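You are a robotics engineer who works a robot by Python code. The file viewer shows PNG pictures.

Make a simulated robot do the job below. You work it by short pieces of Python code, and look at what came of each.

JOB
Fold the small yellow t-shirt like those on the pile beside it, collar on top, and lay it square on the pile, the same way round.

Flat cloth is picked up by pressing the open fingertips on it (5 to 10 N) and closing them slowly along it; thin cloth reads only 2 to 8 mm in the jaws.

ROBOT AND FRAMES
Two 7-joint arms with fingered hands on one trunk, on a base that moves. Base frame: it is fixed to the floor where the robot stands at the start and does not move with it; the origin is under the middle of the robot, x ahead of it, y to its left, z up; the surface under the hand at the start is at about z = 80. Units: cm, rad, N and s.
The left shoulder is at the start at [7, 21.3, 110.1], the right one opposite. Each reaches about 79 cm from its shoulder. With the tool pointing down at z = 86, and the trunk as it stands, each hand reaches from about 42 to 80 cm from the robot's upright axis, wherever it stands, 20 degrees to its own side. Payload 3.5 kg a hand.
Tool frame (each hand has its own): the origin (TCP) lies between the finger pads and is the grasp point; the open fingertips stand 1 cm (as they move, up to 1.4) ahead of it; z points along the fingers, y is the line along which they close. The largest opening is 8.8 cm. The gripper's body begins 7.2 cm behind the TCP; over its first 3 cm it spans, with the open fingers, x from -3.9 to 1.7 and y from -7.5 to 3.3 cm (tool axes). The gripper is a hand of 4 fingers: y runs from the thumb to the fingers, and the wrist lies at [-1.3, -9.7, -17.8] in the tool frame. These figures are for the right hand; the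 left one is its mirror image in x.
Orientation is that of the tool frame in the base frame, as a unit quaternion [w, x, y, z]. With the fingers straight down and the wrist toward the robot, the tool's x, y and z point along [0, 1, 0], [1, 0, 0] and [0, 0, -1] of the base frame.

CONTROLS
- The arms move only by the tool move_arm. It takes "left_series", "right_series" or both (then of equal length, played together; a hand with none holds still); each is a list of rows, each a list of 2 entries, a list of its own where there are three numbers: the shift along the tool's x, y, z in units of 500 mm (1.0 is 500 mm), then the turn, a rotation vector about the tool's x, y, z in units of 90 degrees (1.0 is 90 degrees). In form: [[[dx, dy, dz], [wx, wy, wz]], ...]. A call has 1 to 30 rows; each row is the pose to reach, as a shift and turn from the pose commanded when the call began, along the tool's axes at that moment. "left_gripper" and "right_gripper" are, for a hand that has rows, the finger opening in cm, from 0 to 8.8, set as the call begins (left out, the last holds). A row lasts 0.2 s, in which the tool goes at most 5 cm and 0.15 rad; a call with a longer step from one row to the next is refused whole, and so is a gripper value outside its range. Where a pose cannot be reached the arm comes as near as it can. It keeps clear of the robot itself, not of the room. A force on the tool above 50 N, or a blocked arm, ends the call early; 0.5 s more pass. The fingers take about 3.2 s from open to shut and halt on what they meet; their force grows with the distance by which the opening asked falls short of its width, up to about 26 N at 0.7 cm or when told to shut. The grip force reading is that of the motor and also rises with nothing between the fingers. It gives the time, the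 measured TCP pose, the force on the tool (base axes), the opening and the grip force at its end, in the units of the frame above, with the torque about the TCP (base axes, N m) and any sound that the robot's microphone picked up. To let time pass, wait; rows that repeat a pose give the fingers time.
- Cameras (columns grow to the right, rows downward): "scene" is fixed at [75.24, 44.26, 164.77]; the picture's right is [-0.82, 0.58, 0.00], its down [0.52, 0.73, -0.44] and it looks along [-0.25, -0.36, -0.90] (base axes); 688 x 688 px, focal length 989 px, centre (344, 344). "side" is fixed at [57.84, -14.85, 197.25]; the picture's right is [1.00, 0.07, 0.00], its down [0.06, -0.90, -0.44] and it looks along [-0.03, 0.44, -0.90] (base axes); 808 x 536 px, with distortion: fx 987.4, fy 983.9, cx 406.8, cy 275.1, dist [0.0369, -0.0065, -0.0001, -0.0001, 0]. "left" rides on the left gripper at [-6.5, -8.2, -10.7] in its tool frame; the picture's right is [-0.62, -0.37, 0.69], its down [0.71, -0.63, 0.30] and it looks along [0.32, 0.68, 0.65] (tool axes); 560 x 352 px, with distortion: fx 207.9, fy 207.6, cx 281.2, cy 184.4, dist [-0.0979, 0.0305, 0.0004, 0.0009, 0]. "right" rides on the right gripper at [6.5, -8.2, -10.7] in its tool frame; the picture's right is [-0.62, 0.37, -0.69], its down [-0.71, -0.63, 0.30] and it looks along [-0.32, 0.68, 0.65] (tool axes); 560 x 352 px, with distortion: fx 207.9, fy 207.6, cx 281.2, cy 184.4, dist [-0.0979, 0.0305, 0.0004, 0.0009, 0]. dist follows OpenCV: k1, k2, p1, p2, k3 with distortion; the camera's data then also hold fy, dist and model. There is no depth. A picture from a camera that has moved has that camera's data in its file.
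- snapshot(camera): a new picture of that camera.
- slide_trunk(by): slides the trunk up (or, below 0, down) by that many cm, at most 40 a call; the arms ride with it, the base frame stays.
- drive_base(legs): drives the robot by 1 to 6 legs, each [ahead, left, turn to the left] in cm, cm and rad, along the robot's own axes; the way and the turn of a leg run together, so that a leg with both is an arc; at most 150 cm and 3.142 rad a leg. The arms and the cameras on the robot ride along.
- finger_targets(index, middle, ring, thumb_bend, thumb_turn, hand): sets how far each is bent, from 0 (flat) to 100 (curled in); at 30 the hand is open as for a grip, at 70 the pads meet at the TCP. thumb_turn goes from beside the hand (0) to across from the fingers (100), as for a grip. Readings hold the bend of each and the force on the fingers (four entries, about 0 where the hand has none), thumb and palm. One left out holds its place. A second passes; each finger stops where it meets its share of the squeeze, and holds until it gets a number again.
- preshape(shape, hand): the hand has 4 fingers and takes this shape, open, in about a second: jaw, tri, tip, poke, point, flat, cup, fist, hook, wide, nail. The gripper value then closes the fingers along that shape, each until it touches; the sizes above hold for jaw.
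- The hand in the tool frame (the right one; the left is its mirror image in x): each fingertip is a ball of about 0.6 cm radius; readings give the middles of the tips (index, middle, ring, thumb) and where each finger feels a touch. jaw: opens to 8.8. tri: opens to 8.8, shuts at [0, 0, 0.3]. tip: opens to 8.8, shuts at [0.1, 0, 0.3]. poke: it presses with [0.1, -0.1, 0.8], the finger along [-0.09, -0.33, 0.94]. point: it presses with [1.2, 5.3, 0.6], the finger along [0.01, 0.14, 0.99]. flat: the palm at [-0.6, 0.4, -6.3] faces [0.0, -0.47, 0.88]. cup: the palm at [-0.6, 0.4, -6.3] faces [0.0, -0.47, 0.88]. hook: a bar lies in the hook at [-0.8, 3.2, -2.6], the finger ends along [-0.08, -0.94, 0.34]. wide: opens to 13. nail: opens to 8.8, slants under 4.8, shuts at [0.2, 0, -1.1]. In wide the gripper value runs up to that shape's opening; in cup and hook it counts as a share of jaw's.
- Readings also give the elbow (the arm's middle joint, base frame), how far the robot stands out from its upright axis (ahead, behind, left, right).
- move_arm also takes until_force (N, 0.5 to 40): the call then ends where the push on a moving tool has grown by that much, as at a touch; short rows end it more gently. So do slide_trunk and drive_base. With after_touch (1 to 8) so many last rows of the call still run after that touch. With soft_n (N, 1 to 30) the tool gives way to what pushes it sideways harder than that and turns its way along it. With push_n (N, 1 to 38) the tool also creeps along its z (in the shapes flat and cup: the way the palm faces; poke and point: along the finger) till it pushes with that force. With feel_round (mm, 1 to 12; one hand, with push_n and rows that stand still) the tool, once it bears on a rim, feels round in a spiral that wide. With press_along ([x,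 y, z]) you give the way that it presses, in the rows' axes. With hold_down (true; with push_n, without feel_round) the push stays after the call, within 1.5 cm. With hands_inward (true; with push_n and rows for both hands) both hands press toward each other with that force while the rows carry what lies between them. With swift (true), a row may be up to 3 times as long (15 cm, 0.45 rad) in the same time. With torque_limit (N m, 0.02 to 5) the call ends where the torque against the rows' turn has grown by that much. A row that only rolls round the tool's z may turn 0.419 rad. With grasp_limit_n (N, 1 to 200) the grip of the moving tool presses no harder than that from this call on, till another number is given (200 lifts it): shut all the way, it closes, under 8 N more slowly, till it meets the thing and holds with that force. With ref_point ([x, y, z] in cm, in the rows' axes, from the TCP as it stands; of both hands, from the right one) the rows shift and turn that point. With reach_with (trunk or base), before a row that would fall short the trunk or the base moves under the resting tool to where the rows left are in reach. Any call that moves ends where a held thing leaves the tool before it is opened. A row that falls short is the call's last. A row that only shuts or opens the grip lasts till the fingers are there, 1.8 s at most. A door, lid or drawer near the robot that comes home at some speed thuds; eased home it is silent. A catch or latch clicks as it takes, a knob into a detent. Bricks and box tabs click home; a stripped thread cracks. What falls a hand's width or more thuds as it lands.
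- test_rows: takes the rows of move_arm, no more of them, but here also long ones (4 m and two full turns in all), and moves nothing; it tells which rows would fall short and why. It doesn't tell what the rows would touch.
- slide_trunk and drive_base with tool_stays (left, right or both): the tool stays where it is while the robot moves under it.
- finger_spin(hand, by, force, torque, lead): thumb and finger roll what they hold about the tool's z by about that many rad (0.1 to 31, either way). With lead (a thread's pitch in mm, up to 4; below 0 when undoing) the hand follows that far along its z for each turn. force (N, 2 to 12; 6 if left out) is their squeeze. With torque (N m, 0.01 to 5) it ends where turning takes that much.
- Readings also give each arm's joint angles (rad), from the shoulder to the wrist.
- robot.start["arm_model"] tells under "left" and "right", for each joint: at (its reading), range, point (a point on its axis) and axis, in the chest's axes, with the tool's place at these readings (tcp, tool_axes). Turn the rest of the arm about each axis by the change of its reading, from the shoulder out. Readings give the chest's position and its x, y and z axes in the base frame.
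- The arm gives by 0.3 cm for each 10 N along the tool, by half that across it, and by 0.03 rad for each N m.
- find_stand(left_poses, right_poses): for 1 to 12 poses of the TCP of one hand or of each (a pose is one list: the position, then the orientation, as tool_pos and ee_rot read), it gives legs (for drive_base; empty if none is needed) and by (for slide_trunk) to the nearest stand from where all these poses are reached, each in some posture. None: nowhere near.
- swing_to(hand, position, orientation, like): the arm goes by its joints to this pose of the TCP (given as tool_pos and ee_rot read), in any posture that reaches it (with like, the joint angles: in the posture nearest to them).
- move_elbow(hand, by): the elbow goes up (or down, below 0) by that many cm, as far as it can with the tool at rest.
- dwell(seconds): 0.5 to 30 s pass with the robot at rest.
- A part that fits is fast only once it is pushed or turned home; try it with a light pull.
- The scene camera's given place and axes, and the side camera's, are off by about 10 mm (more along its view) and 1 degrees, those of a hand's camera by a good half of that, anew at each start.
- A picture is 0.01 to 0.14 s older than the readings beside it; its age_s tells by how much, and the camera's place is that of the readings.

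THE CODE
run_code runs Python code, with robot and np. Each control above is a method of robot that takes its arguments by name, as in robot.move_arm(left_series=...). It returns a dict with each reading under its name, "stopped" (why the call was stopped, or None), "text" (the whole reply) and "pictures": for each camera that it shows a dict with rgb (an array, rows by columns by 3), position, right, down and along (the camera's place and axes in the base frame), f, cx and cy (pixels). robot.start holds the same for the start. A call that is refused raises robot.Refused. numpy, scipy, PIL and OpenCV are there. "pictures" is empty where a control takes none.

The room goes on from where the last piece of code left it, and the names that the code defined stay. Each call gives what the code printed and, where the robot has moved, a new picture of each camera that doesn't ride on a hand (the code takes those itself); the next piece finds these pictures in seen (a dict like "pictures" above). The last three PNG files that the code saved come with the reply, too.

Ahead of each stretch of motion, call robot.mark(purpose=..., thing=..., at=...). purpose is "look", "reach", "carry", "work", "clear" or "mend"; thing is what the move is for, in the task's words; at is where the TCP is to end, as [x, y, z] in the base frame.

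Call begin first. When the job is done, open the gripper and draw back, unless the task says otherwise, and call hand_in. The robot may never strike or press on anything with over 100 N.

Request:
begin()

```text
The code runs in /workdir/runs/start0.
t: 0.0
left_tool_pos: [37.64, 41.83, 102.03]
left_ee_rot: [0.0, 0.708, 0.706, -0.005]
left_contact_force: [0.0, 0.0, 0.0]
left_moment: [0.0, 0.0, 0.0]
left_gripper_width: 8.78
left_gripper_force: 0.0
left_shape: jaw
left_bend: [30.0, 30.0, 30.0, 30.0, 97.0]
left_finger forces: [0.1, 0.0, 0.1, 0.0, 0.0, 0.0]
left_fingertips: [[-0.52, 4.85, 0.23], [0.92, 5.0, 0.27], [2.3, 4.98, -0.05], [-0.01, -4.99, 0.09]]
left_joint angles: [2.634, -0.044, -1.293, 2.164, -1.131, -0.215, -0.534]
left_elbow: [22.1, 22.8, 135.51]
right_tool_pos: [56.15, 0.64, 111.08]
right_ee_rot: [0.0, 0.705, 0.709, 0.0]
right_contact_force: [0.0, 0.0, 0.0]
right_moment: [0.0, 0.0, 0.0]
right_gripper_width: 8.78
right_gripper_force: 0.1
right_shape: jaw
right_bend: [30.0, 30.0, 30.0, 30.0, 97.0]
right_finger forces: [0.0, 0.0, 0.0, 0.1, 0.0, 0.0]
right_fingertips: [[0.48, 4.88, 0.28], [-0.88, 5.07, 0.33], [-2.33, 4.93, 0.03], [-0.03, -5.02, 0.13]]
right_joint angles: [2.513, -0.045, 0.965, 1.3, 1.033, -0.443, -0.199]
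right_elbow: [25.61, -17.6, 132.8]
trunk travel left (down, up): [-66.4, 17.6]
robot x, y, heading: [0.04, 0.18, -0.002]
stands out: [63.0, 26.0, 48.0, 27.0]
chest position: [0.29, 0.13, 110.04]
chest axes: [[1.0, 0.0, -0.0027], [0.0, 1.0, -0.0012], [0.0027, 0.0012, 1.0]]
at 0 s; pictures: scene, side
```

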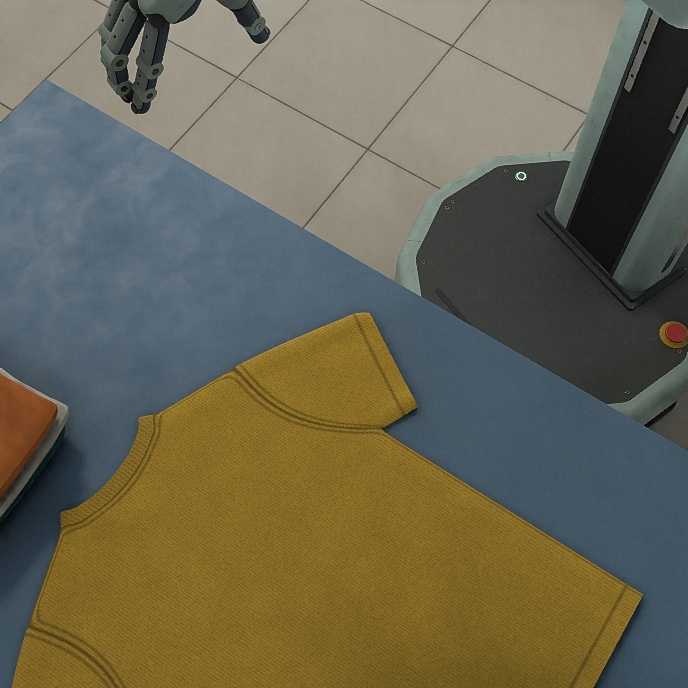

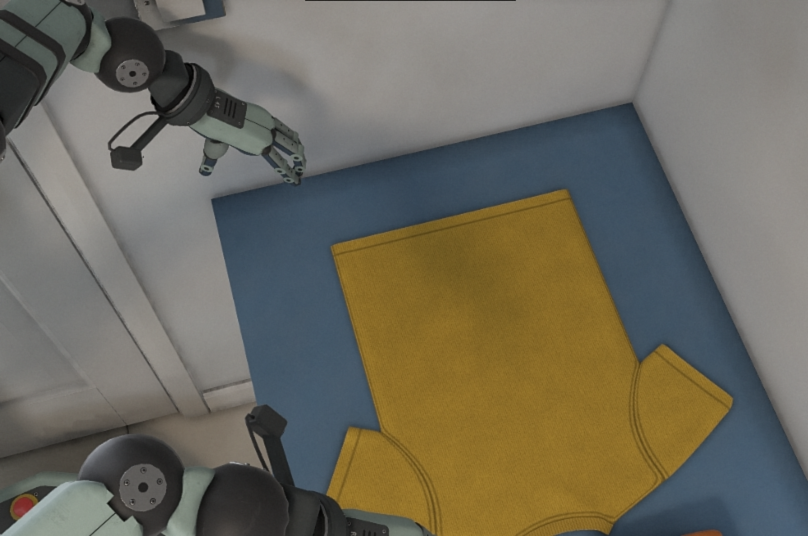

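```python
import numpy as np, cv2, json
from PIL import Image
print(robot.start.keys())
for k,v in robot.start.items():
    if k not in ('pictures','text'):
        print(k, v)
P={}
for c in ['scene','side','left','right']:
    r=robot.snapshot(camera=c)
    P[c]=r['pictures'][c]
    print(c,{k:(v if k!='rgb' else v.shape) for k,v in P[c].items()})
Image.fromarray(P['left']['rgb']).resize((1120,704),Image.LANCZOS).save('l0.png')
Image.fromarray(P['right']['rgb']).resize((1120,704),Image.LANCZOS).save('r0.png')
```

```text
dict_keys(['stopped', 'text', 't', 'left_tool_pos', 'left_ee_rot', 'left_contact_force', 'left_moment', 'left_gripper_width', 'left_gripper_force', 'left_shape', 'left_bend', 'left_finger forces', 'left_fingertips', 'left_joint angles', 'left_elbow', 'right_tool_pos', 'right_ee_rot', 'right_contact_force', 'right_moment', 'right_gripper_width', 'right_gripper_force', 'right_shape', 'right_bend', 'right_finger forces', 'right_fingertips', 'right_joint angles', 'right_elbow', 'trunk travel left (down, up)', 'robot x, y, heading', 'stands out', 'chest position', 'chest axes', 'pictures', 'arm_model'])
stopped None
t 0.0
left_tool_pos [37.64, 41.83, 102.03]
left_ee_rot [0.0, 0.708, 0.706, -0.005]
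left_contact_force [0.0, 0.0, 0.0]
left_moment [0.0, 0.0, 0.0]
left_gripper_width 8.78
left_gripper_force 0.0
left_shape jaw
left_bend [30.0, 30.0, 30.0, 30.0, 97.0]
left_finger forces [0.1, 0.0, 0.1, 0.0, 0.0, 0.0]
left_fingertips [[-0.52, 4.85, 0.23], [0.92, 5.0, 0.27], [2.3, 4.98, -0.05], [-0.01, -4.99, 0.09]]
left_joint angles [2.634, -0.044, -1.293, 2.164, -1.131, -0.215, -0.534]
left_elbow [22.1, 22.8, 135.51]
right_tool_pos [56.15, 0.64, 111.08]
right_ee_rot [0.0, 0.705, 0.709, 0.0]
right_contact_force [0.0, 0.0, 0.0]
right_moment [0.0, 0.0, 0.0]
right_gripper_width 8.78
right_gripper_force 0.1
right_shape jaw
right_bend [30.0, 30.0, 30.0, 30.0, 97.0]
right_finger forces [0.0, 0.0, 0.0, 0.1, 0.0, 0.0]
right_fingertips [[0.48, 4.88, 0.28], [-0.88, 5.07, 0.33], [-2.33, 4.93, 0.03], [-0.03, -5.02, 0.13]]
right_joint angles [2.513, -0.045, 0.965, 1.3, 1.033, -0.443, -0.199]
right_elbow [25.61, -17.6, 132.8]
trunk travel left (down, up) [-66.4, 17.6]
robot x, y, heading [0.04, 0.18, -0.002]
stands out [63.0, 26.0, 48.0, 27.0]
chest position [0.29, 0.13, 110.04]
chest axes [[1.0, 0.0, -0.0027], [0.0, 1.0, -0.0012], [0.0027, 0.0012, 1.0]]
arm_model {'left': {'at': [2.63388, -0.04433, -1.29242, 2.16351, -1.13167, -0.21415, -0.53442], 'range': [[-1.15192, 2.96706], [-0.40143, 2.56563], [-2.56563, 2.56563], [0.03491, 2.51327], [-1.46608, 1.46608], [-2.00713, 2.00713], [-3.00197, 3.00197]], 'point': [[6.7, 14.41, 0.05], [6.7, 21.16, 0.06], [10.98, 20.76, 7.8], [21.71, 22.6, 25.59], [22.11, 42.26, 14.97], [27.42, 42.99, 10.11], [30.72, 42.95, 5.71]], 'axis': [[0.0, -1.0, -0.0012], [-0.8752, -0.0006, 0.4838], [-0.4833, 0.0454, -0.8743], [-0.8356, 0.2739, 0.4762], [0.5467, 0.499, 0.6723], [0.4036, -0.8606, 0.3105], [-0.6006, 0.0068, 0.7995]], 'slides': [False, False, False, False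, False, False, False], 'tcp': [37.07, 41.6, -7.68], 'tool_axes': [[0.0041, 1.0, -0.0054], [1.0, -0.0041, -0.0015], [-0.0015, -0.0054, -1.0]]}, 'right': {'at': [2.51293, -0.04573, 0.96499, 1.2994, 1.03341, -0.44314, -0.19827], 'range': [[-1.15192, 2.96706], [-0.40143, 2.56563], [-2.56563, 2.56563], [0.03491, 2.51327], [-1.46608, 1.46608], [-2.00713, 2.00713], [-3.00197, 3.00197]], 'point': [[6.7, -14.67, 0.02], [6.7, -21.42, 0.01], [11.88, -21.02, 7.18], [25.24, -17.73, 22.85], [39.38, -0.43, 22.45], [45.77, -0.99, 19.09], [49.1, -0.95, 14.72]], 'axis': [[0.0, -1.0, -0.0012], [0.8105, 0.0007, -0.5858], [0.5852, 0.0447, 0.8097], [-0.6815, 0.5682, 0.4612], [-0.4459, 0.1772, -0.8773], [-0.1496, -0.9812, -0.1221], [0.606, 0.0066, -0.7954]], 'slides': [False, False, False, False, False, False, False], 'tcp': [55.54, 0.39, 1.37], 'tool_axes': [[-0.0072, 1.0, 0.0028], [1.0, 0.0072, 0.0053], [0.0053, 0.0028, -1.0]]}}
scene {'position': array([ 75.24,  44.26, 164.77]), 'right': array([-0.8179,  0.5753,  0.    ]), 'down': array([ 0.5166,  0.7346, -0.4399]), 'along': array([-0.2531, -0.3598, -0.898 ]), 'f': 989.2, 'cx': 344.0, 'cy': 344.0, 'age_s': 0.041, 'rgb': (688, 688, 3)}
side {'position': array([ 57.84, -14.85, 197.25]), 'right': array([0.9974, 0.0721, 0.    ]), 'down': array([ 0.0648, -0.8964, -0.4384]), 'along': array([-0.0316,  0.4373, -0.8988]), 'f': 987.4, 'cx': 406.8, 'cy': 275.1, 'fy': 983.9, 'dist': array([ 0.0369, -0.0065, -0.0001, -0.0001,  0.    ]), 'model': 'radial', 'age_s': 0.033, 'rgb': (536, 808, 3)}
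left {'position': array([ 29.55,  35.39, 112.97]), 'right': array([-0.3761, -0.6231, -0.6857]), 'down': array([-0.6292,  0.7151, -0.3046]), 'along': array([ 0.6802,  0.3169, -0.6611]), 'f': 207.9, 'cx': 281.2, 'cy': 184.4, 'fy': 207.6, 'dist': array([-0.0979,  0.0305,  0.0004,  0.0009,  0.    ]), 'model': 'radial', 'age_s': 0.028, 'rgb': (352, 560, 3)}
right {'position': array([ 47.96,   7.09, 121.72]), 'right': array([ 0.3729, -0.6182,  0.6919]), 'down': array([-0.6252, -0.7184, -0.3049]), 'along': array([ 0.6856, -0.3189, -0.6544]), 'f': 207.9, 'cx': 281.2, 'cy': 184.4, 'fy': 207.6, 'dist': array([-0.0979,  0.0305,  0.0004,  0.0009,  0.    ]), 'model': 'radial', 'age_s': 0.028, 'rgb': (352, 560, 3)}
at 0 s; pictures: l0.png, r0.png
```

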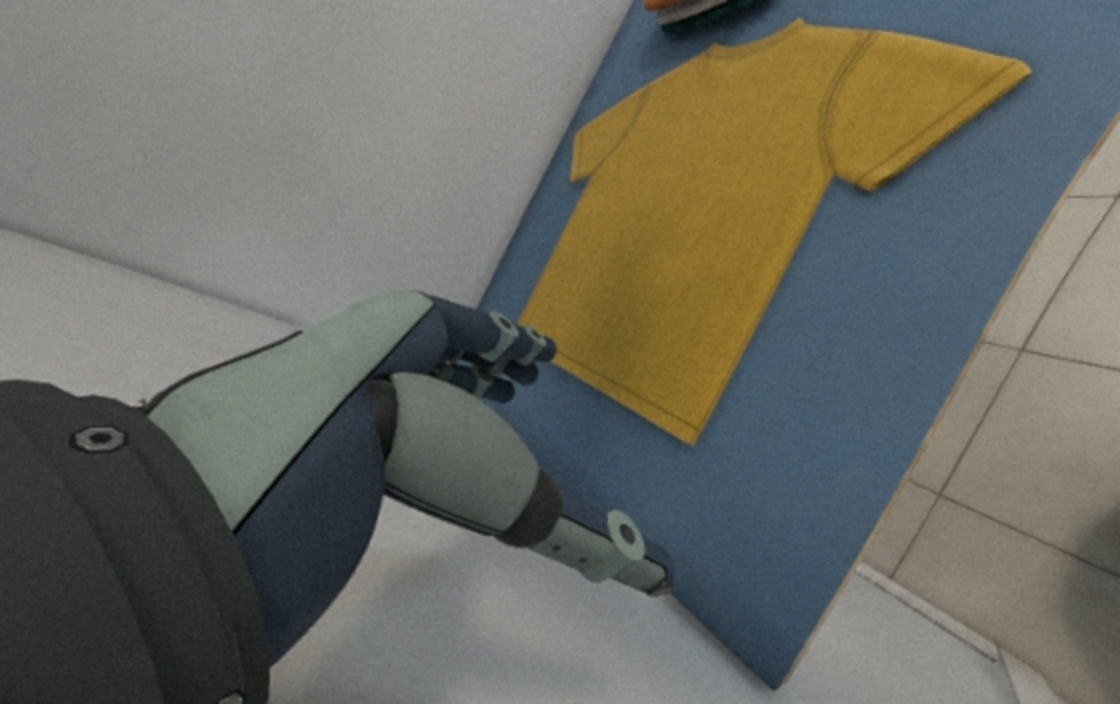

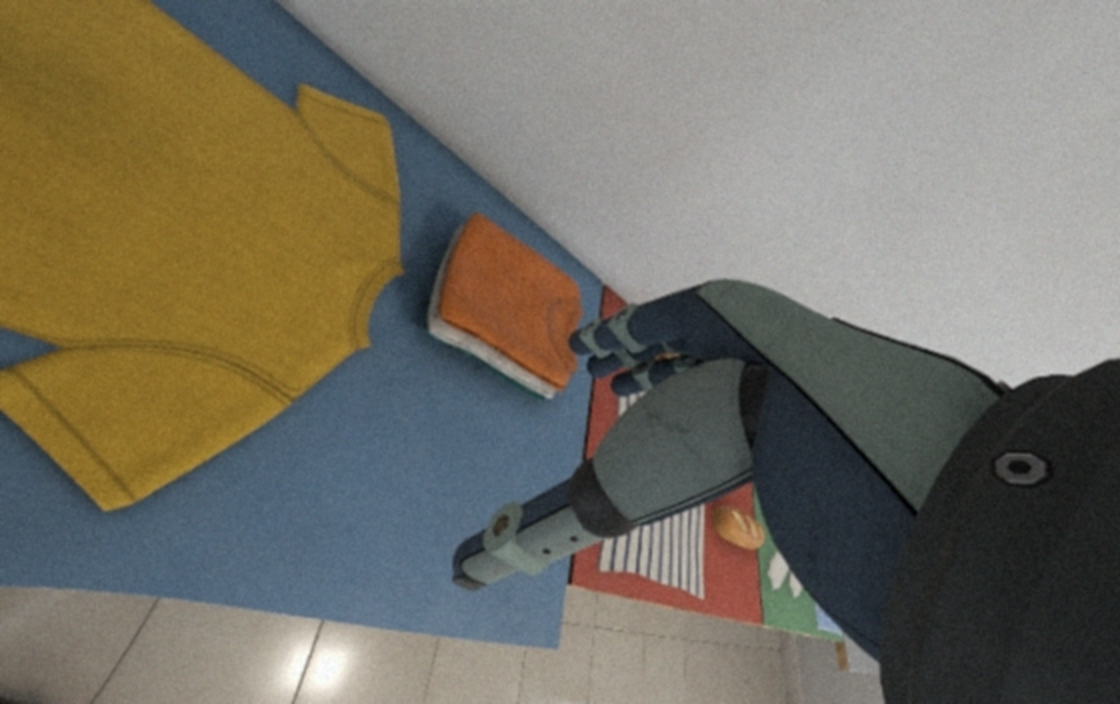

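```python
from scipy.spatial.transform import Rotation as Rot
def proj(p, X):
    X=np.asarray(X,float); d=X-p['position']
    x=d@p['right']; y=d@p['down']; z=d@p['along']
    zz=np.where(z>1e-3,z,np.nan)
    a=x/zz; b=y/zz
    if 'dist' in p and p['dist'] is not None:
        k1,k2,p1,p2,k3=p['dist']; r2=a*a+b*b
        r2=np.where(r2>5,np.nan,r2)
        f=1+k1*r2+k2*r2**2+k3*r2**3
        a,b=a*f+2*p1*a*b+p2*(r2+2*a*a), b*f+p1*(r2+2*b*b)+2*p2*a*b
    return np.stack([p['f']*a+p['cx'], p.get('fy',p['f'])*b+p['cy']],-1)
def ray(p,u,v):
    a=(u-p['cx'])/p['f']; b=(v-p['cy'])/p.get('fy',p['f'])
    if 'dist' in p and p['dist'] is not None:
        k1,k2,p1,p2,k3=p['dist']; a0,b0=a,b
        for _ in range(50):
            r2=a*a+b*b; f=1+k1*r2+k2*r2**2+k3*r2**3
            a,b=(a0-2*p1*a*b-p2*(r2+2*a*a))/f,(b0-p1*(r2+2*b*b)-2*p2*a*b)/f
    d=a*p['right']+b*p['down']+p['along']
    return d/np.linalg.norm(d)
def bp(p,u,v,z=80):
    d=ray(p,u,v); t=(z-p['position'][2])/d[2]
    return p['position']+t*d
def ortho(p,z=80,xr=(20,110),yr=(-55,75),s=8,grid=True):
    # picture: up = +x, left=+y
    xs=np.arange(xr[1],xr[0],-1/s); ys=np.arange(yr[1],yr[0],-1/s)
    X,Y=np.meshgrid(xs,ys,indexing='ij')
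    uv=proj(p,np.stack([X,Y,np.full_like(X,z)],-1))
    uv=np.nan_to_num(uv,nan=-1).astype(np.float32)
    im=cv2.remap(p['rgb'],uv[...,0],uv[...,1],cv2.INTER_CUBIC)
    im=np.ascontiguousarray(im)
    if grid:
        ov=im.copy()
        for x in range(int(np.ceil(xr[0]/10))*10,int(xr[1])+1,10):
            r=int((xr[1]-x)*s); cv2.line(ov,(0,r),(im.shape[1],r),(255,255,255),1)
        for y in range(int(np.ceil(yr[0]/10))*10,int(yr[1])+1,10):
            c=int((yr[1]-y)*s); cv2.line(ov,(c,0),(c,im.shape[0]),(255,255,255),1)
        im=cv2.addWeighted(ov,0.3,im,0.7,0)
        for x in range(int(np.ceil(xr[0]/10))*10,int(xr[1])+1,10):
            r=int((xr[1]-x)*s); cv2.putText(im,str(x),(2,r-2),0,0.45,(255,255,255),1)
        for y in range(int(np.ceil(yr[0]/10))*10,int(yr[1])+1,10):
            c=int((yr[1]-y)*s); cv2.putText(im,str(y),(c+2,12),0,0.45,(255,255,255),1)
    return im
def save(im,n): Image.fromarray(im).save(n)
save(ortho(P['scene']),'o1.png'); save(ortho(P['side']),'o2.png'); save(ortho(P['right']),'o3.png')
```

```text
at 0 s; pictures: o1.png, o2.png, o3.png
```

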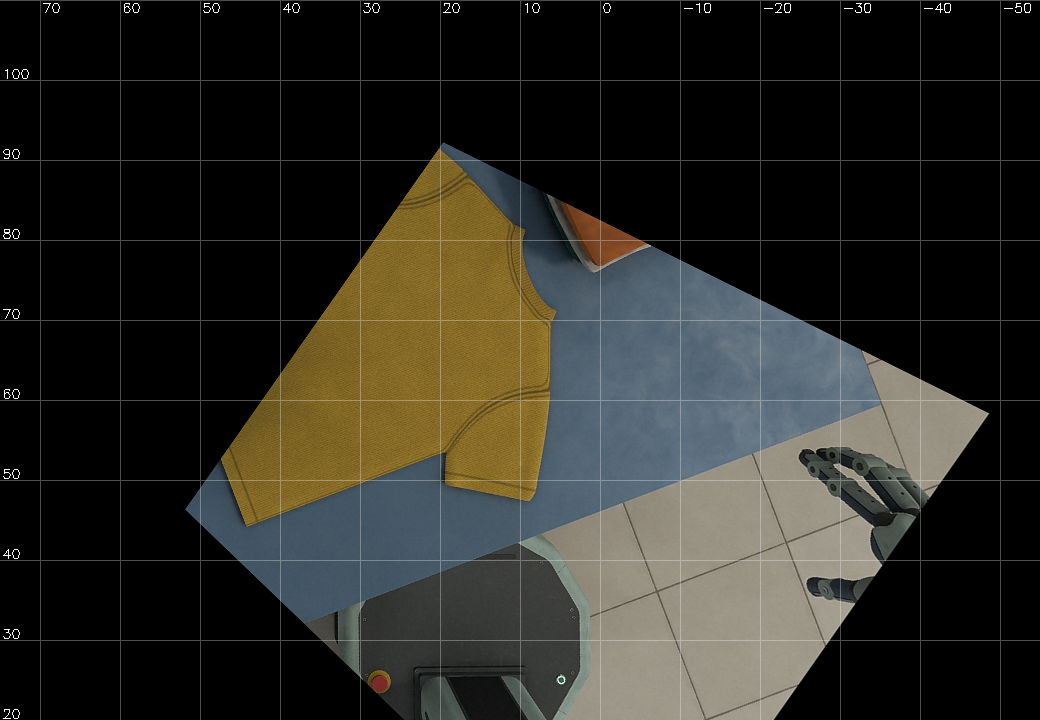

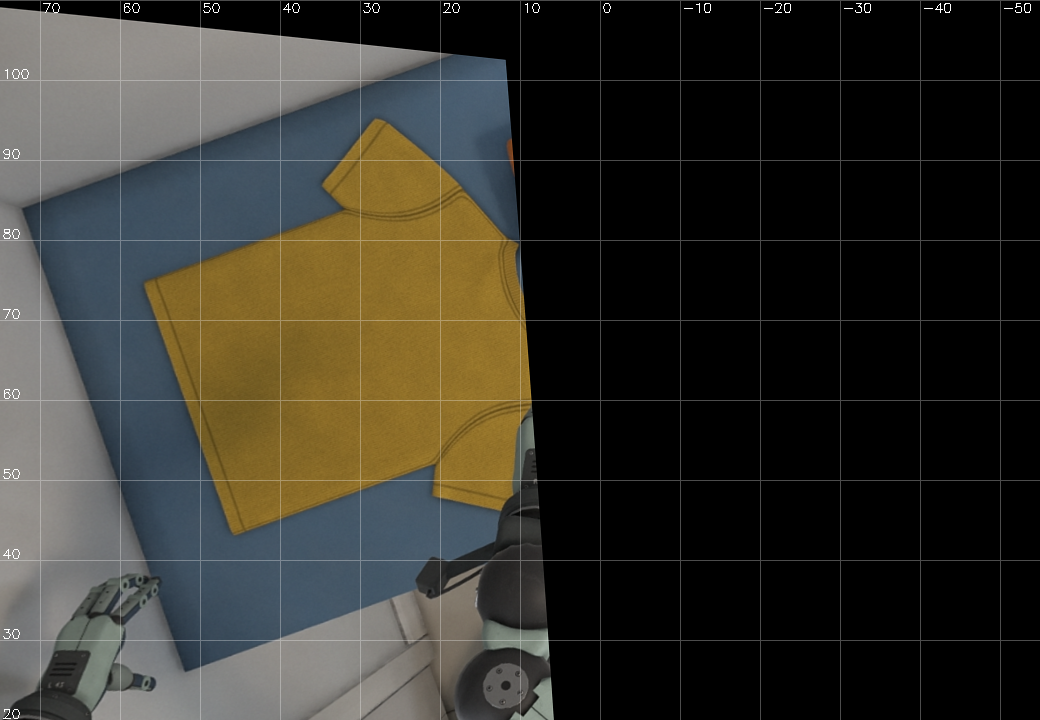

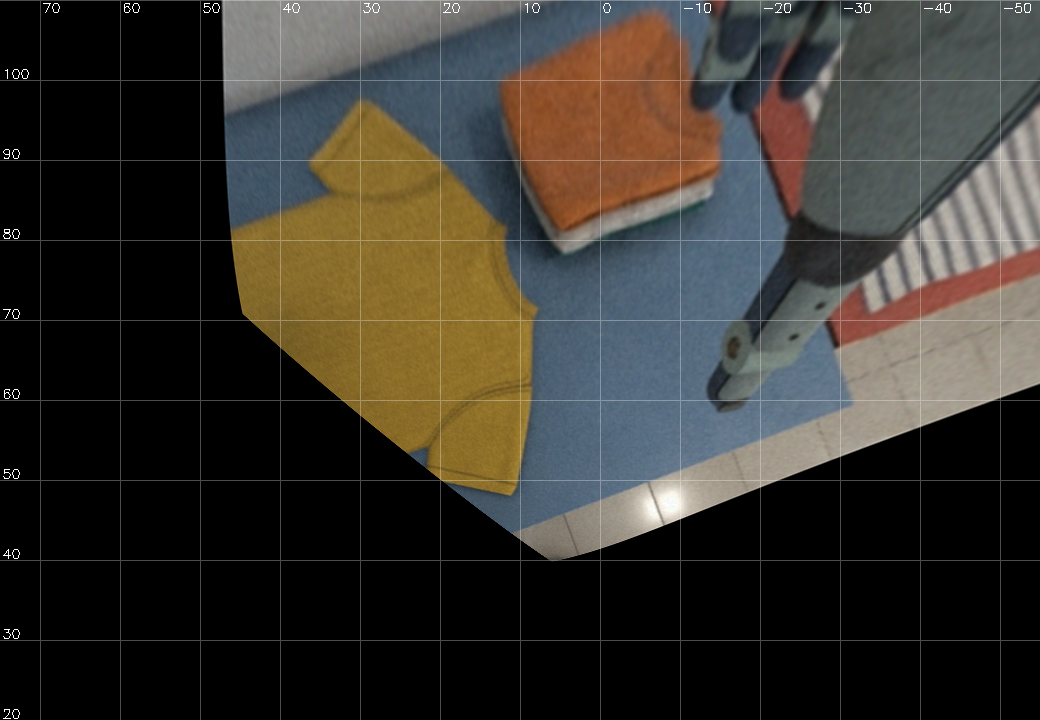

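```python
def snapavg(c,n=8):
    ims=[]
    for i in range(n):
        p=robot.snapshot(camera=c)['pictures'][c]; ims.append(p['rgb'].astype(float))
    p=dict(p); p['rgb']=np.clip(np.mean(ims,0)+0.5,0,255).astype(np.uint8); p['std']=np.std(ims,0).mean()
    return p
P0={c:snapavg(c) for c in ['scene','side','left','right']}
print({c:P0[c]['std'] for c in P0})
def crop(p,x0,y0,x1,y1,s,name,gain=1.0):
    im=p['rgb'][y0:y1,x0:x1].astype(float)*gain
    im=np.clip(im,0,255).astype(np.uint8)
    im=cv2.resize(im,None,fx=s,fy=s,interpolation=cv2.INTER_CUBIC)
    save(im,name)
crop(P0['right'],160,80,320,220,7,'c1.png',1.5)
crop(P0['scene'],0,340,250,600,4,'c2.png',1.5)
crop(P0['left'],240,0,540,240,4,'c3.png',1.5)
```

```text
{'scene': np.float64(1.1545031064185842), 'side': np.float64(0.853450797208333), 'left': np.float64(4.603789723337799), 'right': np.float64(4.999132263138373)}
at 0 s; pictures: c1.png, c2.png, c3.png
```

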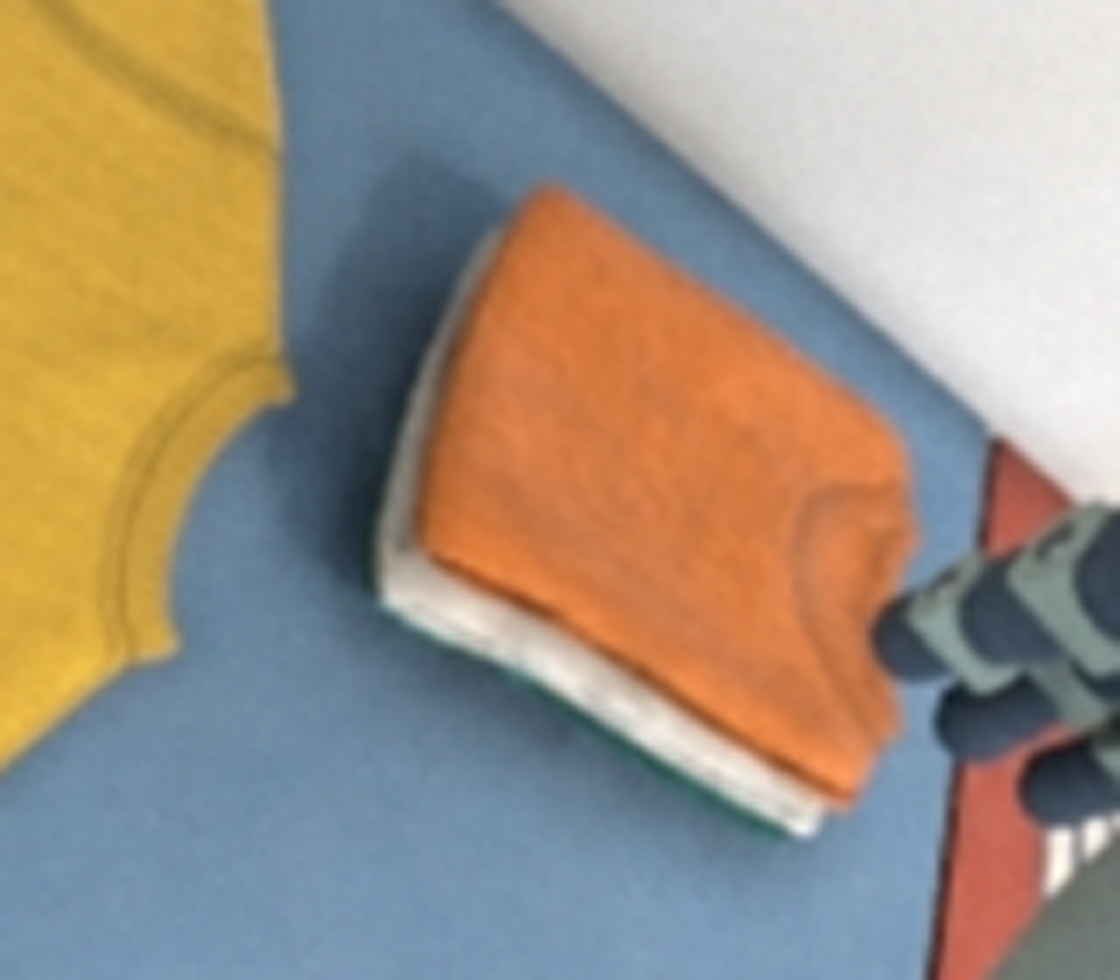

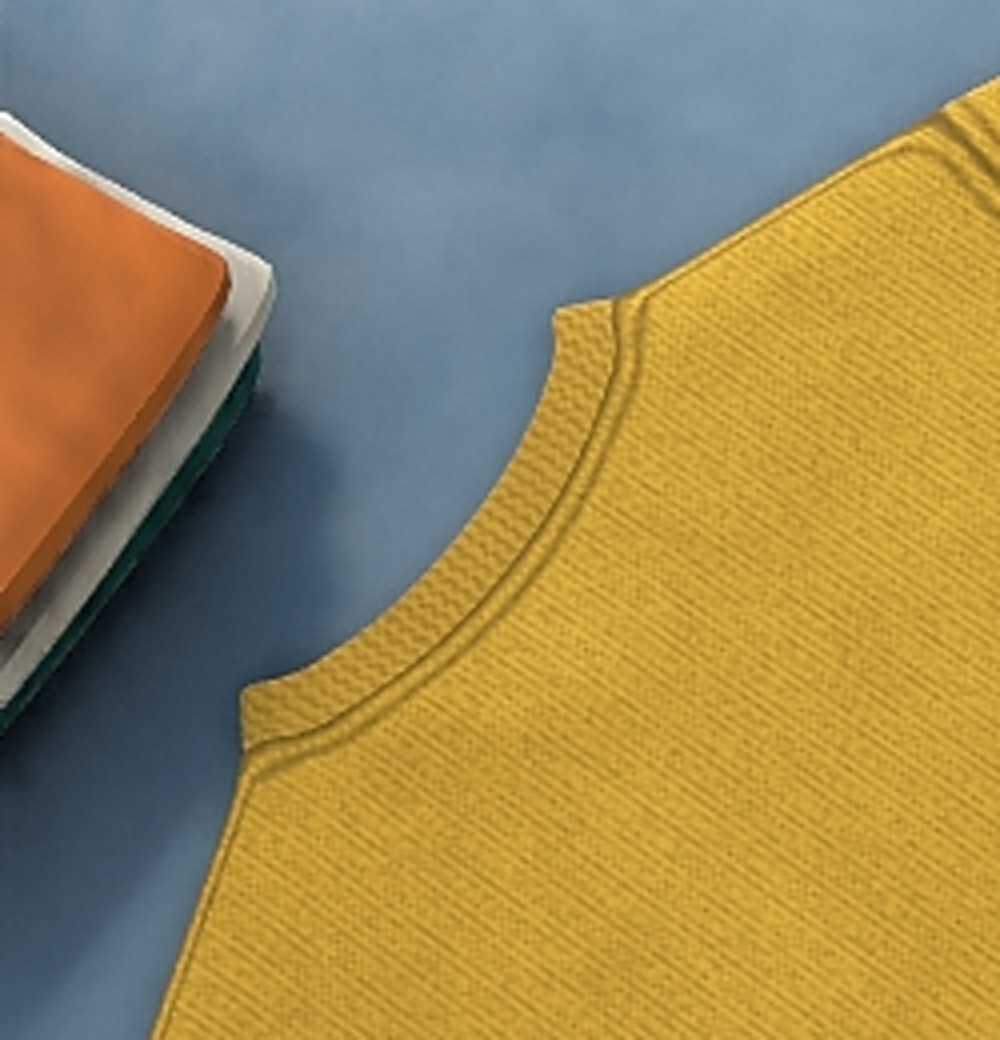

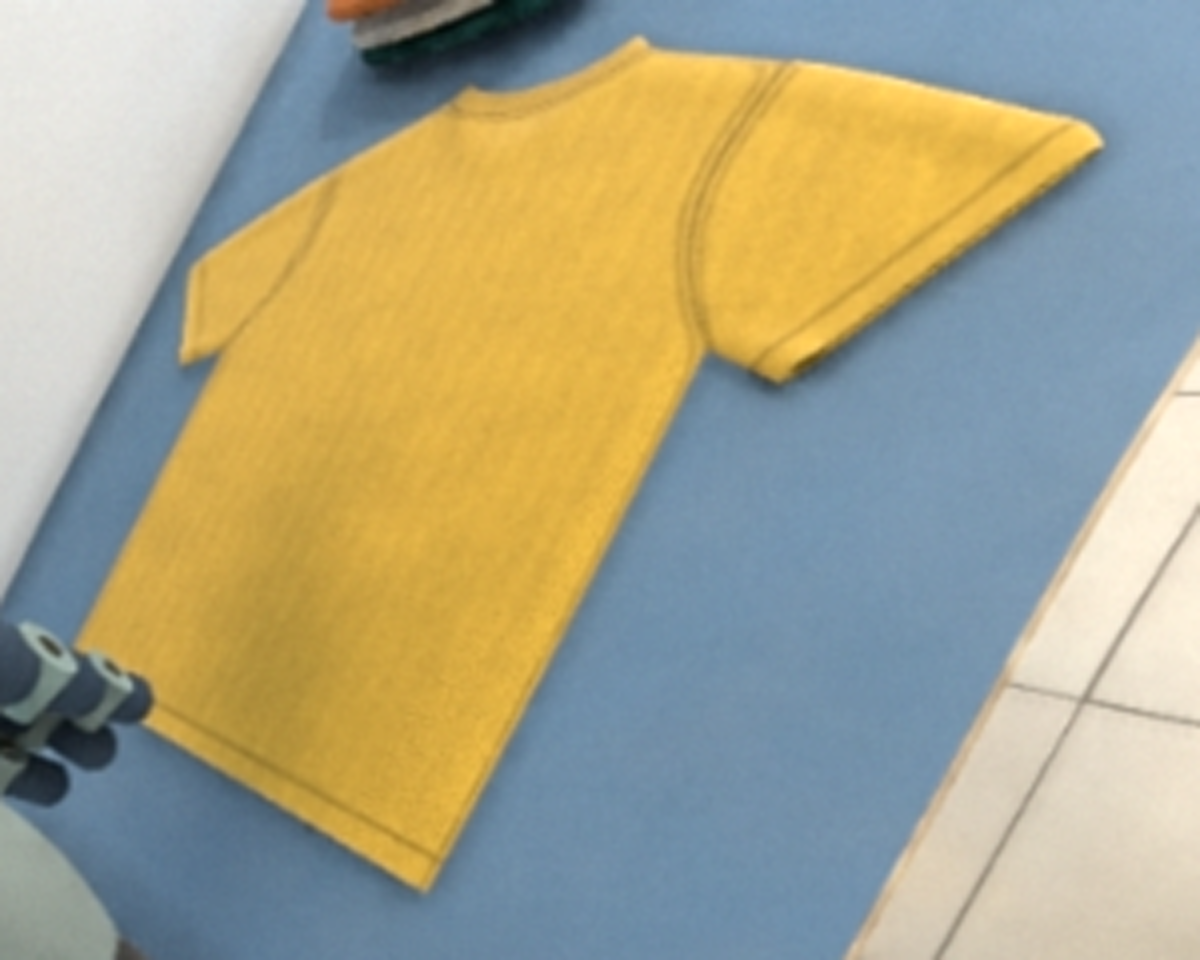

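```python
feat={
'HN':{'scene':(642,596),'side':(332,246),'left':(346.5,222.5)},
'HF':{'side':(567,189)},
'AN':{'scene':(384,430),'side':(381,431),'left':(416.5,87),'right':(27,172)},
'SNL':{'scene':(416,408),'side':(348,427),'left':(435,95.5)},
'SNU':{'scene':(369,313),'left':(515.5,36),'right':(53,255)},
'CN':{'scene':(138.5,418),'left':(400,9),'right':(185,173)},
'CF':{'scene':(60,512.5),'left':(357.5,21.5),'right':(202,137)},
'SFU':{'side':(733,402),'left':(287.5,67),'right':(194,60)},
'SFL':{'side':(662,344),'left':(285,91),'right':(150,42)},
'AF':{'side':(638,362),'left':(294,88),'right':(148,53)},
'TNL':{'side':(212,199),'left':(389,344)},
'TNR':{'scene':(48,80),'right':(279,324)},
}
def tiles(items,R=14,s=7,cols=6):
    T=[]
    for name,p,(u,v) in items:
        M=np.array([[1/s,0,u-R],[0,1/s,v-R]],float)
        t=cv2.warpAffine(p['rgb'],M,(2*R*s,2*R*s),flags=cv2.INTER_CUBIC|cv2.WARP_INVERSE_MAP)
        t=np.clip(t*1.4,0,255).astype(np.uint8)
        cv2.drawMarker(t,(R*s,R*s),(255,0,0),cv2.MARKER_CROSS,10,1)
        cv2.putText(t,name,(2,12),0,0.45,(255,255,255),1); T.append(t)
    while len(T)%cols: T.append(np.zeros_like(T[0]))
    return np.vstack([np.hstack(T[i:i+cols]) for i in range(0,len(T),cols)])
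save(tiles([(k+' '+c,P0[c],uv) for k in feat for c,uv in feat[k].items()]),'t1.png')
# fingertips overlay
def Rq(q): return Rot.from_quat([q[1],q[2],q[3],q[0]]).as_matrix()
def tipsW(r,h):
    R=Rq(r[h+'_ee_rot']); return np.array(r[h+'_tool_pos'])+np.array(r[h+'_fingertips'])@R.T
its=[]
for c,h in [('scene','right'),('side','left'),('left','left'),('right','right')]:
    uv=proj(P0[c],tipsW(robot.start,h)); print(c,uv.round(1).tolist())
    its+= [(c+str(i),P0[c],tuple(uv[i])) for i in range(4)]
save(tiles(its,R=24,s=5,cols=4),'t2.png')
```

```text
scene [[151.1, 120.4], [138.8, 109.3], [129.1, 92.0], [267.7, 49.8]]
side [[306.4, 191.0], [309.3, 180.4], [310.3, 168.6], [219.7, 180.5]]
left [[271.3, 178.6], [261.4, 189.3], [249.9, 199.1], [323.0, 290.6]]
right [[292.6, 177.8], [302.1, 187.7], [313.5, 199.1], [241.1, 291.2]]
at 0 s; pictures: t1.png, t2.png
```

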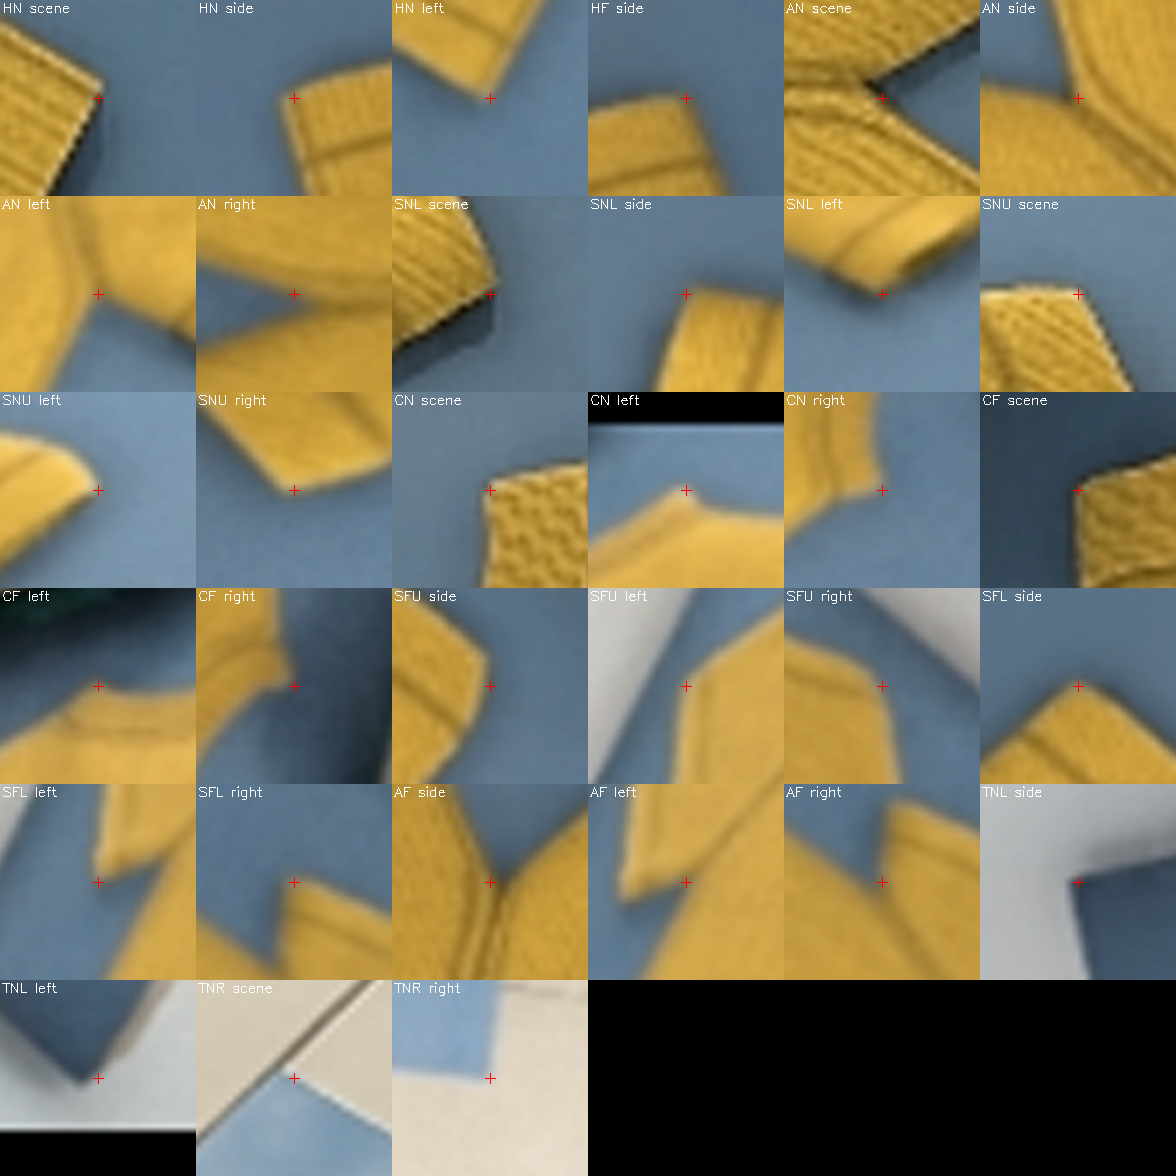

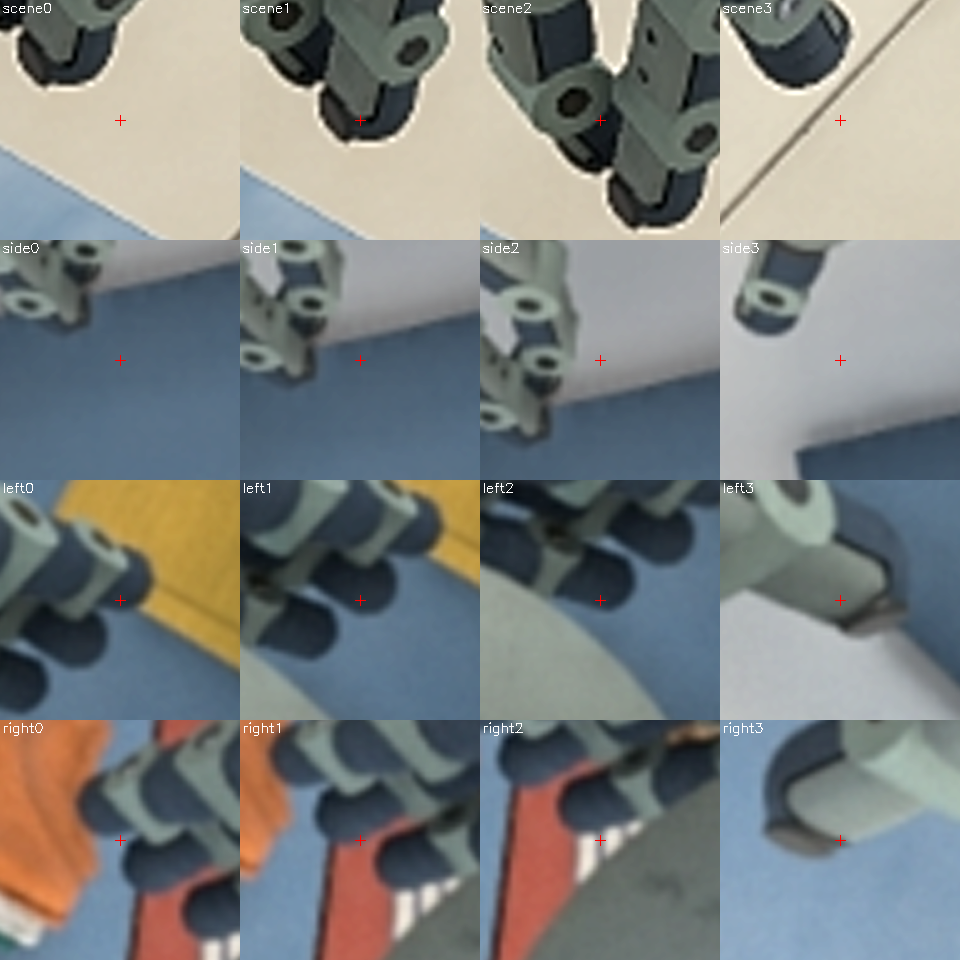

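```python
from scipy.optimize import least_squares
feat={
'HN':{'scene':(642.6,594.2),'side':(330.3,246),'left':(345.6,222.6)},
'HF':{'side':(567.3,188.7)},
'AN':{'scene':(381.7,429),'side':(380.8,431.5),'left':(416.5,87),'right':(29,173.5)},
'SNL':{'scene':(416.8,407.3),'side':(348.3,426.2),'left':(434.7,95.3)},
'SNU':{'scene':(369,312.3),'left':(515.3,35.5),'right':(52,255)},
'CN':{'scene':(137.8,418),'left':(399.7,9),'right':(185.2,172.8)},
'CF':{'scene':(59.7,512.3),'left':(357.3,21.3),'right':(202,136.7)},
'SFU':{'side':(733,398),'left':(287.3,67),'right':(193,58.5)},
'SFL':{'side':(662,343.3),'left':(284.7,91),'right':(150,41.3)},
'AF':{'side':(639.5,361.5),'left':(294.5,88),'right':(147.7,54)},
'TNL':{'side':(211,199),'left':(387.3,345.3)},
'TNR':{'scene':(46.5,79),'right':(279,324.3)},
}
tipobs=[('scene',tipsW(robot.start,'right')[0],(140.7,105.4)),('scene',tipsW(robot.start,'right')[3],(259.7,35.2)),
('side',tipsW(robot.start,'left')[0],(296.4,180)),('side',tipsW(robot.start,'left')[3],(205.3,169.7))]
tl=tipsW(robot.start,'left'); tr=tipsW(robot.start,'right')
for i,o in enumerate([(-.4,-4.6),(.4,-3.6),(.6,-4),(4.4,-4)]): tipobs.append(('left',tl[i],tuple(proj(P0['left'],tl[i])+o)))
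for i,o in enumerate([(-2,-7),(-2,-5.6),(-2,-7.6),(-5.6,-10)]): tipobs.append(('right',tr[i],tuple(proj(P0['right'],tr[i])+o)))
cams=['scene','side','left','right']
def corr(p,d):
    # d: 3 shift, 3 rot, in camera axes
    A=np.stack([p['right'],p['down'],p['along']],1)
    q=dict(p); q['position']=p['position']+A@d[:3]
    B=A@Rot.from_rotvec(d[3:]).as_matrix()
    q['right'],q['down'],q['along']=B[:,0],B[:,1],B[:,2]
    return q
names=list(feat)
def res(x):
    D=x[:24].reshape(4,6); zt=x[24]; XY=x[25:].reshape(-1,2); r=[]
    C={c:corr(P0[c],D[i]) for i,c in enumerate(cams)}
    for k,xy in zip(names,XY):
        z=zt+(0 if k[0]=='T' else 0.4)
        for c,uv in feat[k].items(): r+=list((proj(C[c],[*xy,z])-uv)/(1.5 if c in('scene','side') else 0.7))
    for c,X,uv in tipobs: r+=list((proj(C[c],X)-uv)/(4 if c in('scene','side') else 5))
    for i,c in enumerate(cams):
        s=1 if i<2 else 0.65
        r+=list(D[i,:3]/(np.array([.7,.7,1.2])*s))+list(D[i,3:]/(0.012*s))
    r.append((zt-80)/1.0)
    return np.array(r)
x0=np.r_[np.zeros(24),80,np.concatenate([bp(P0[list(feat[k])[0]],*list(feat[k].values())[0])[:2] for k in names])]
S=least_squares(res,x0); x=S.x
print('cost',S.cost,len(S.fun),'zt',x[24]); CD={c:x[:24].reshape(4,6)[i] for i,c in enumerate(cams)}
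for c in cams: print(c,CD[c][:3].round(2),np.degrees(CD[c][3:]).round(2))
F=dict(zip(names,x[25:].reshape(-1,2)))
for k in F: print(k,F[k].round(2))
print(S.fun.round(1))
e=F['TNL']-F['TNR']; print('table',np.linalg.norm(e),np.degrees(np.arctan2(-e[0],e[1])))
```

```text
cost 9.727396009566435 115 zt 79.97620923818762
scene [0.13 0.26 1.33] [-0.38  0.12  0.36]
side [0.15 0.07 1.38] [-0.3   0.64 -0.91]
left [-0.12  0.31 -0.03] [-0.04 -0.15 -0.03]
right [0.16 0.56 0.24] [-0.34  0.39 -0.43]
HN [44.98 44.65]
HF [76.05 56.31]
AN [53.87 20.26]
SNL [50.1  20.44]
SNU [47.95 10.07]
CN [71.08  6.63]
CF [81.   10.33]
SFU [96.63 28.11]
SFL [88.31 34.62]
AF [85.27 32.03]
TNL [28.22 50.37]
TNR [ 59.33 -33.07]
[-0.1  0.3 -0.1  0.1  0.2  0.  -0.   0.   0.1 -0.2 -0.4 -0.8 -0.  -0.1
  0.3  0.  -0.1  0.2  0.6 -0.   0.4  0.3 -0.5  0.1 -0.2  0.1 -0.1  0.4
  0.2 -0.4 -0.3 -0.2  0.  -0.3  0.3 -0.  -0.  -0.2  0.4 -0.3 -0.1  0.2
  0.1  0.   0.1 -0.4  0.6  0.2 -0.1  0.9 -0.3  0.7 -0.3 -0.5 -0.1 -0.9
 -0.  -0.1  0.1  0.7 -0.2  0.2 -0.1  0.1 -0.1  0.1  0.1  0.2  0.1 -0.4
 -0.6  0.6  0.1  0.1  0.5  0.2  0.3  0.   0.3  0.1 -0.4 -0.3 -0.2 -0.2
 -0.2 -0.4 -0.2  0.1 -0.1  0.1  0.2  0.4  1.1 -0.6  0.2  0.5  0.2  0.1
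  1.2 -0.4  0.9 -1.3 -0.3  0.7 -0.  -0.1 -0.3 -0.1  0.4  1.2  0.3 -0.8
  0.9 -1.  -0. ]
table 89.05393050796883 20.448553417608995
at 0 s; pictures: none, as the robot has not moved
```

```python
TH=np.radians(20.45)
RT=np.array([[np.cos(TH),-np.sin(TH),0],[np.sin(TH),np.cos(TH),0],[0,0,1]])  # table -> base
def T2B(v): return np.asarray(v,float)@RT.T
def B2T(v): return np.asarray(v,float)@RT
def cal(c,p): return corr(p,CD[c])
def orthoT(p,z=80.4,ar=(40,110),br=(-55,40),s=10,grid=True,gain=1.3,step=5):
    As=np.arange(ar[1],ar[0],-1/s); Bs=np.arange(br[1],br[0],-1/s)
    A,B=np.meshgrid(As,Bs,indexing='ij')
    uv=proj(p,T2B(np.stack([A,B,np.full_like(A,z)],-1)))
    uv=np.nan_to_num(uv,nan=-10).astype(np.float32)
    im=cv2.remap(p['rgb'],uv[...,0],uv[...,1],cv2.INTER_CUBIC)
    im=np.clip(im*gain,0,255).astype(np.uint8)
    if grid:
        ov=im.copy()
        al=range(int(np.ceil(ar[0]/step))*step,int(ar[1])+1,step); bl=range(int(np.ceil(br[0]/step))*step,int(br[1])+1,step)
        for x in al:
            r=int(round((ar[1]-x)*s)); cv2.line(ov,(0,r),(im.shape[1],r),(255,255,255),1)
        for y in bl:
            c=int(round((br[1]-y)*s)); cv2.line(ov,(c,0),(c,im.shape[0]),(255,255,255),1)
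        im=cv2.addWeighted(ov,0.22,im,0.78,0)
        for x in al:
            r=int((ar[1]-x)*s); cv2.putText(im,str(x),(2,r-2),0,0.42,(255,255,255),1)
        for y in bl:
            c=int((br[1]-y)*s); cv2.putText(im,str(y),(c+2,12),0,0.42,(255,255,255),1)
    return im
C0={c:cal(c,P0[c]) for c in cams}
for k in F: print(k,B2T([*F[k],0])[:2].round(2))
def tri(obs):
    A=np.zeros((3,3)); b=np.zeros(3)
    for p,uv in obs:
        d=ray(p,*uv); M=np.eye(3)-np.outer(d,d); A+=M; b+=M@p['position']
    X=np.linalg.solve(A,b)
    return X,[np.round(proj(p,X)-uv,1).tolist() for p,uv in obs]
def rc(x,y): return (160+(x+.5)/7-.5,80+(y+.5)/7-.5)
def sc(x,y): return ((x+.5)/4-.5,340+(y+.5)/4-.5)
X,e=tri([(C0['right'],rc(424,545)),(C0['scene'],sc(224,262))]); print('orange near-left',B2T(X).round(2),e)
X,e=tri([(C0['right'],rc(382,595)),(C0['scene'],sc(272,266))]); print('white near-left',B2T(X).round(2),e)
X,e=tri([(C0['right'],rc(548,184)),(C0['side'],(721,531)),(C0['left'],(240+328/4,3/4))]); print('orange far-left',B2T(X).round(2),e)
save(orthoT(C0['side']),'o1.png'); save(orthoT(C0['scene']),'o2.png')
save(orthoT(C0['right'],z=84.5,ar=(65,105),br=(-55,-10),s=20),'o3.png')
```

```text
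HN [57.74 26.12]
HF [90.93 26.19]
AN [57.56  0.16]
SNL [54.08  1.65]
SNU [48.45 -7.32]
CN [ 68.92 -18.62]
CF [ 79.5  -18.62]
SFU [100.36  -7.42]
SFL [94.84  1.59]
AF [91.09  0.21]
TNL [44.04 37.34]
TNR [ 44.04 -51.71]
orange near-left [ 73.06 -22.76  85.89] [[0.5, 0.1], [1.1, 0.6]]
white near-left [ 72.19 -22.85  83.72] [[0.7, 0.1], [1.5, 0.7]]
orange far-left [ 90.02 -22.42  85.94] [[1.5, 0.1], [-2.6, 0.2], [-0.6, 1.4]]
at 0 s; pictures: o1.png, o2.png, o3.png
```

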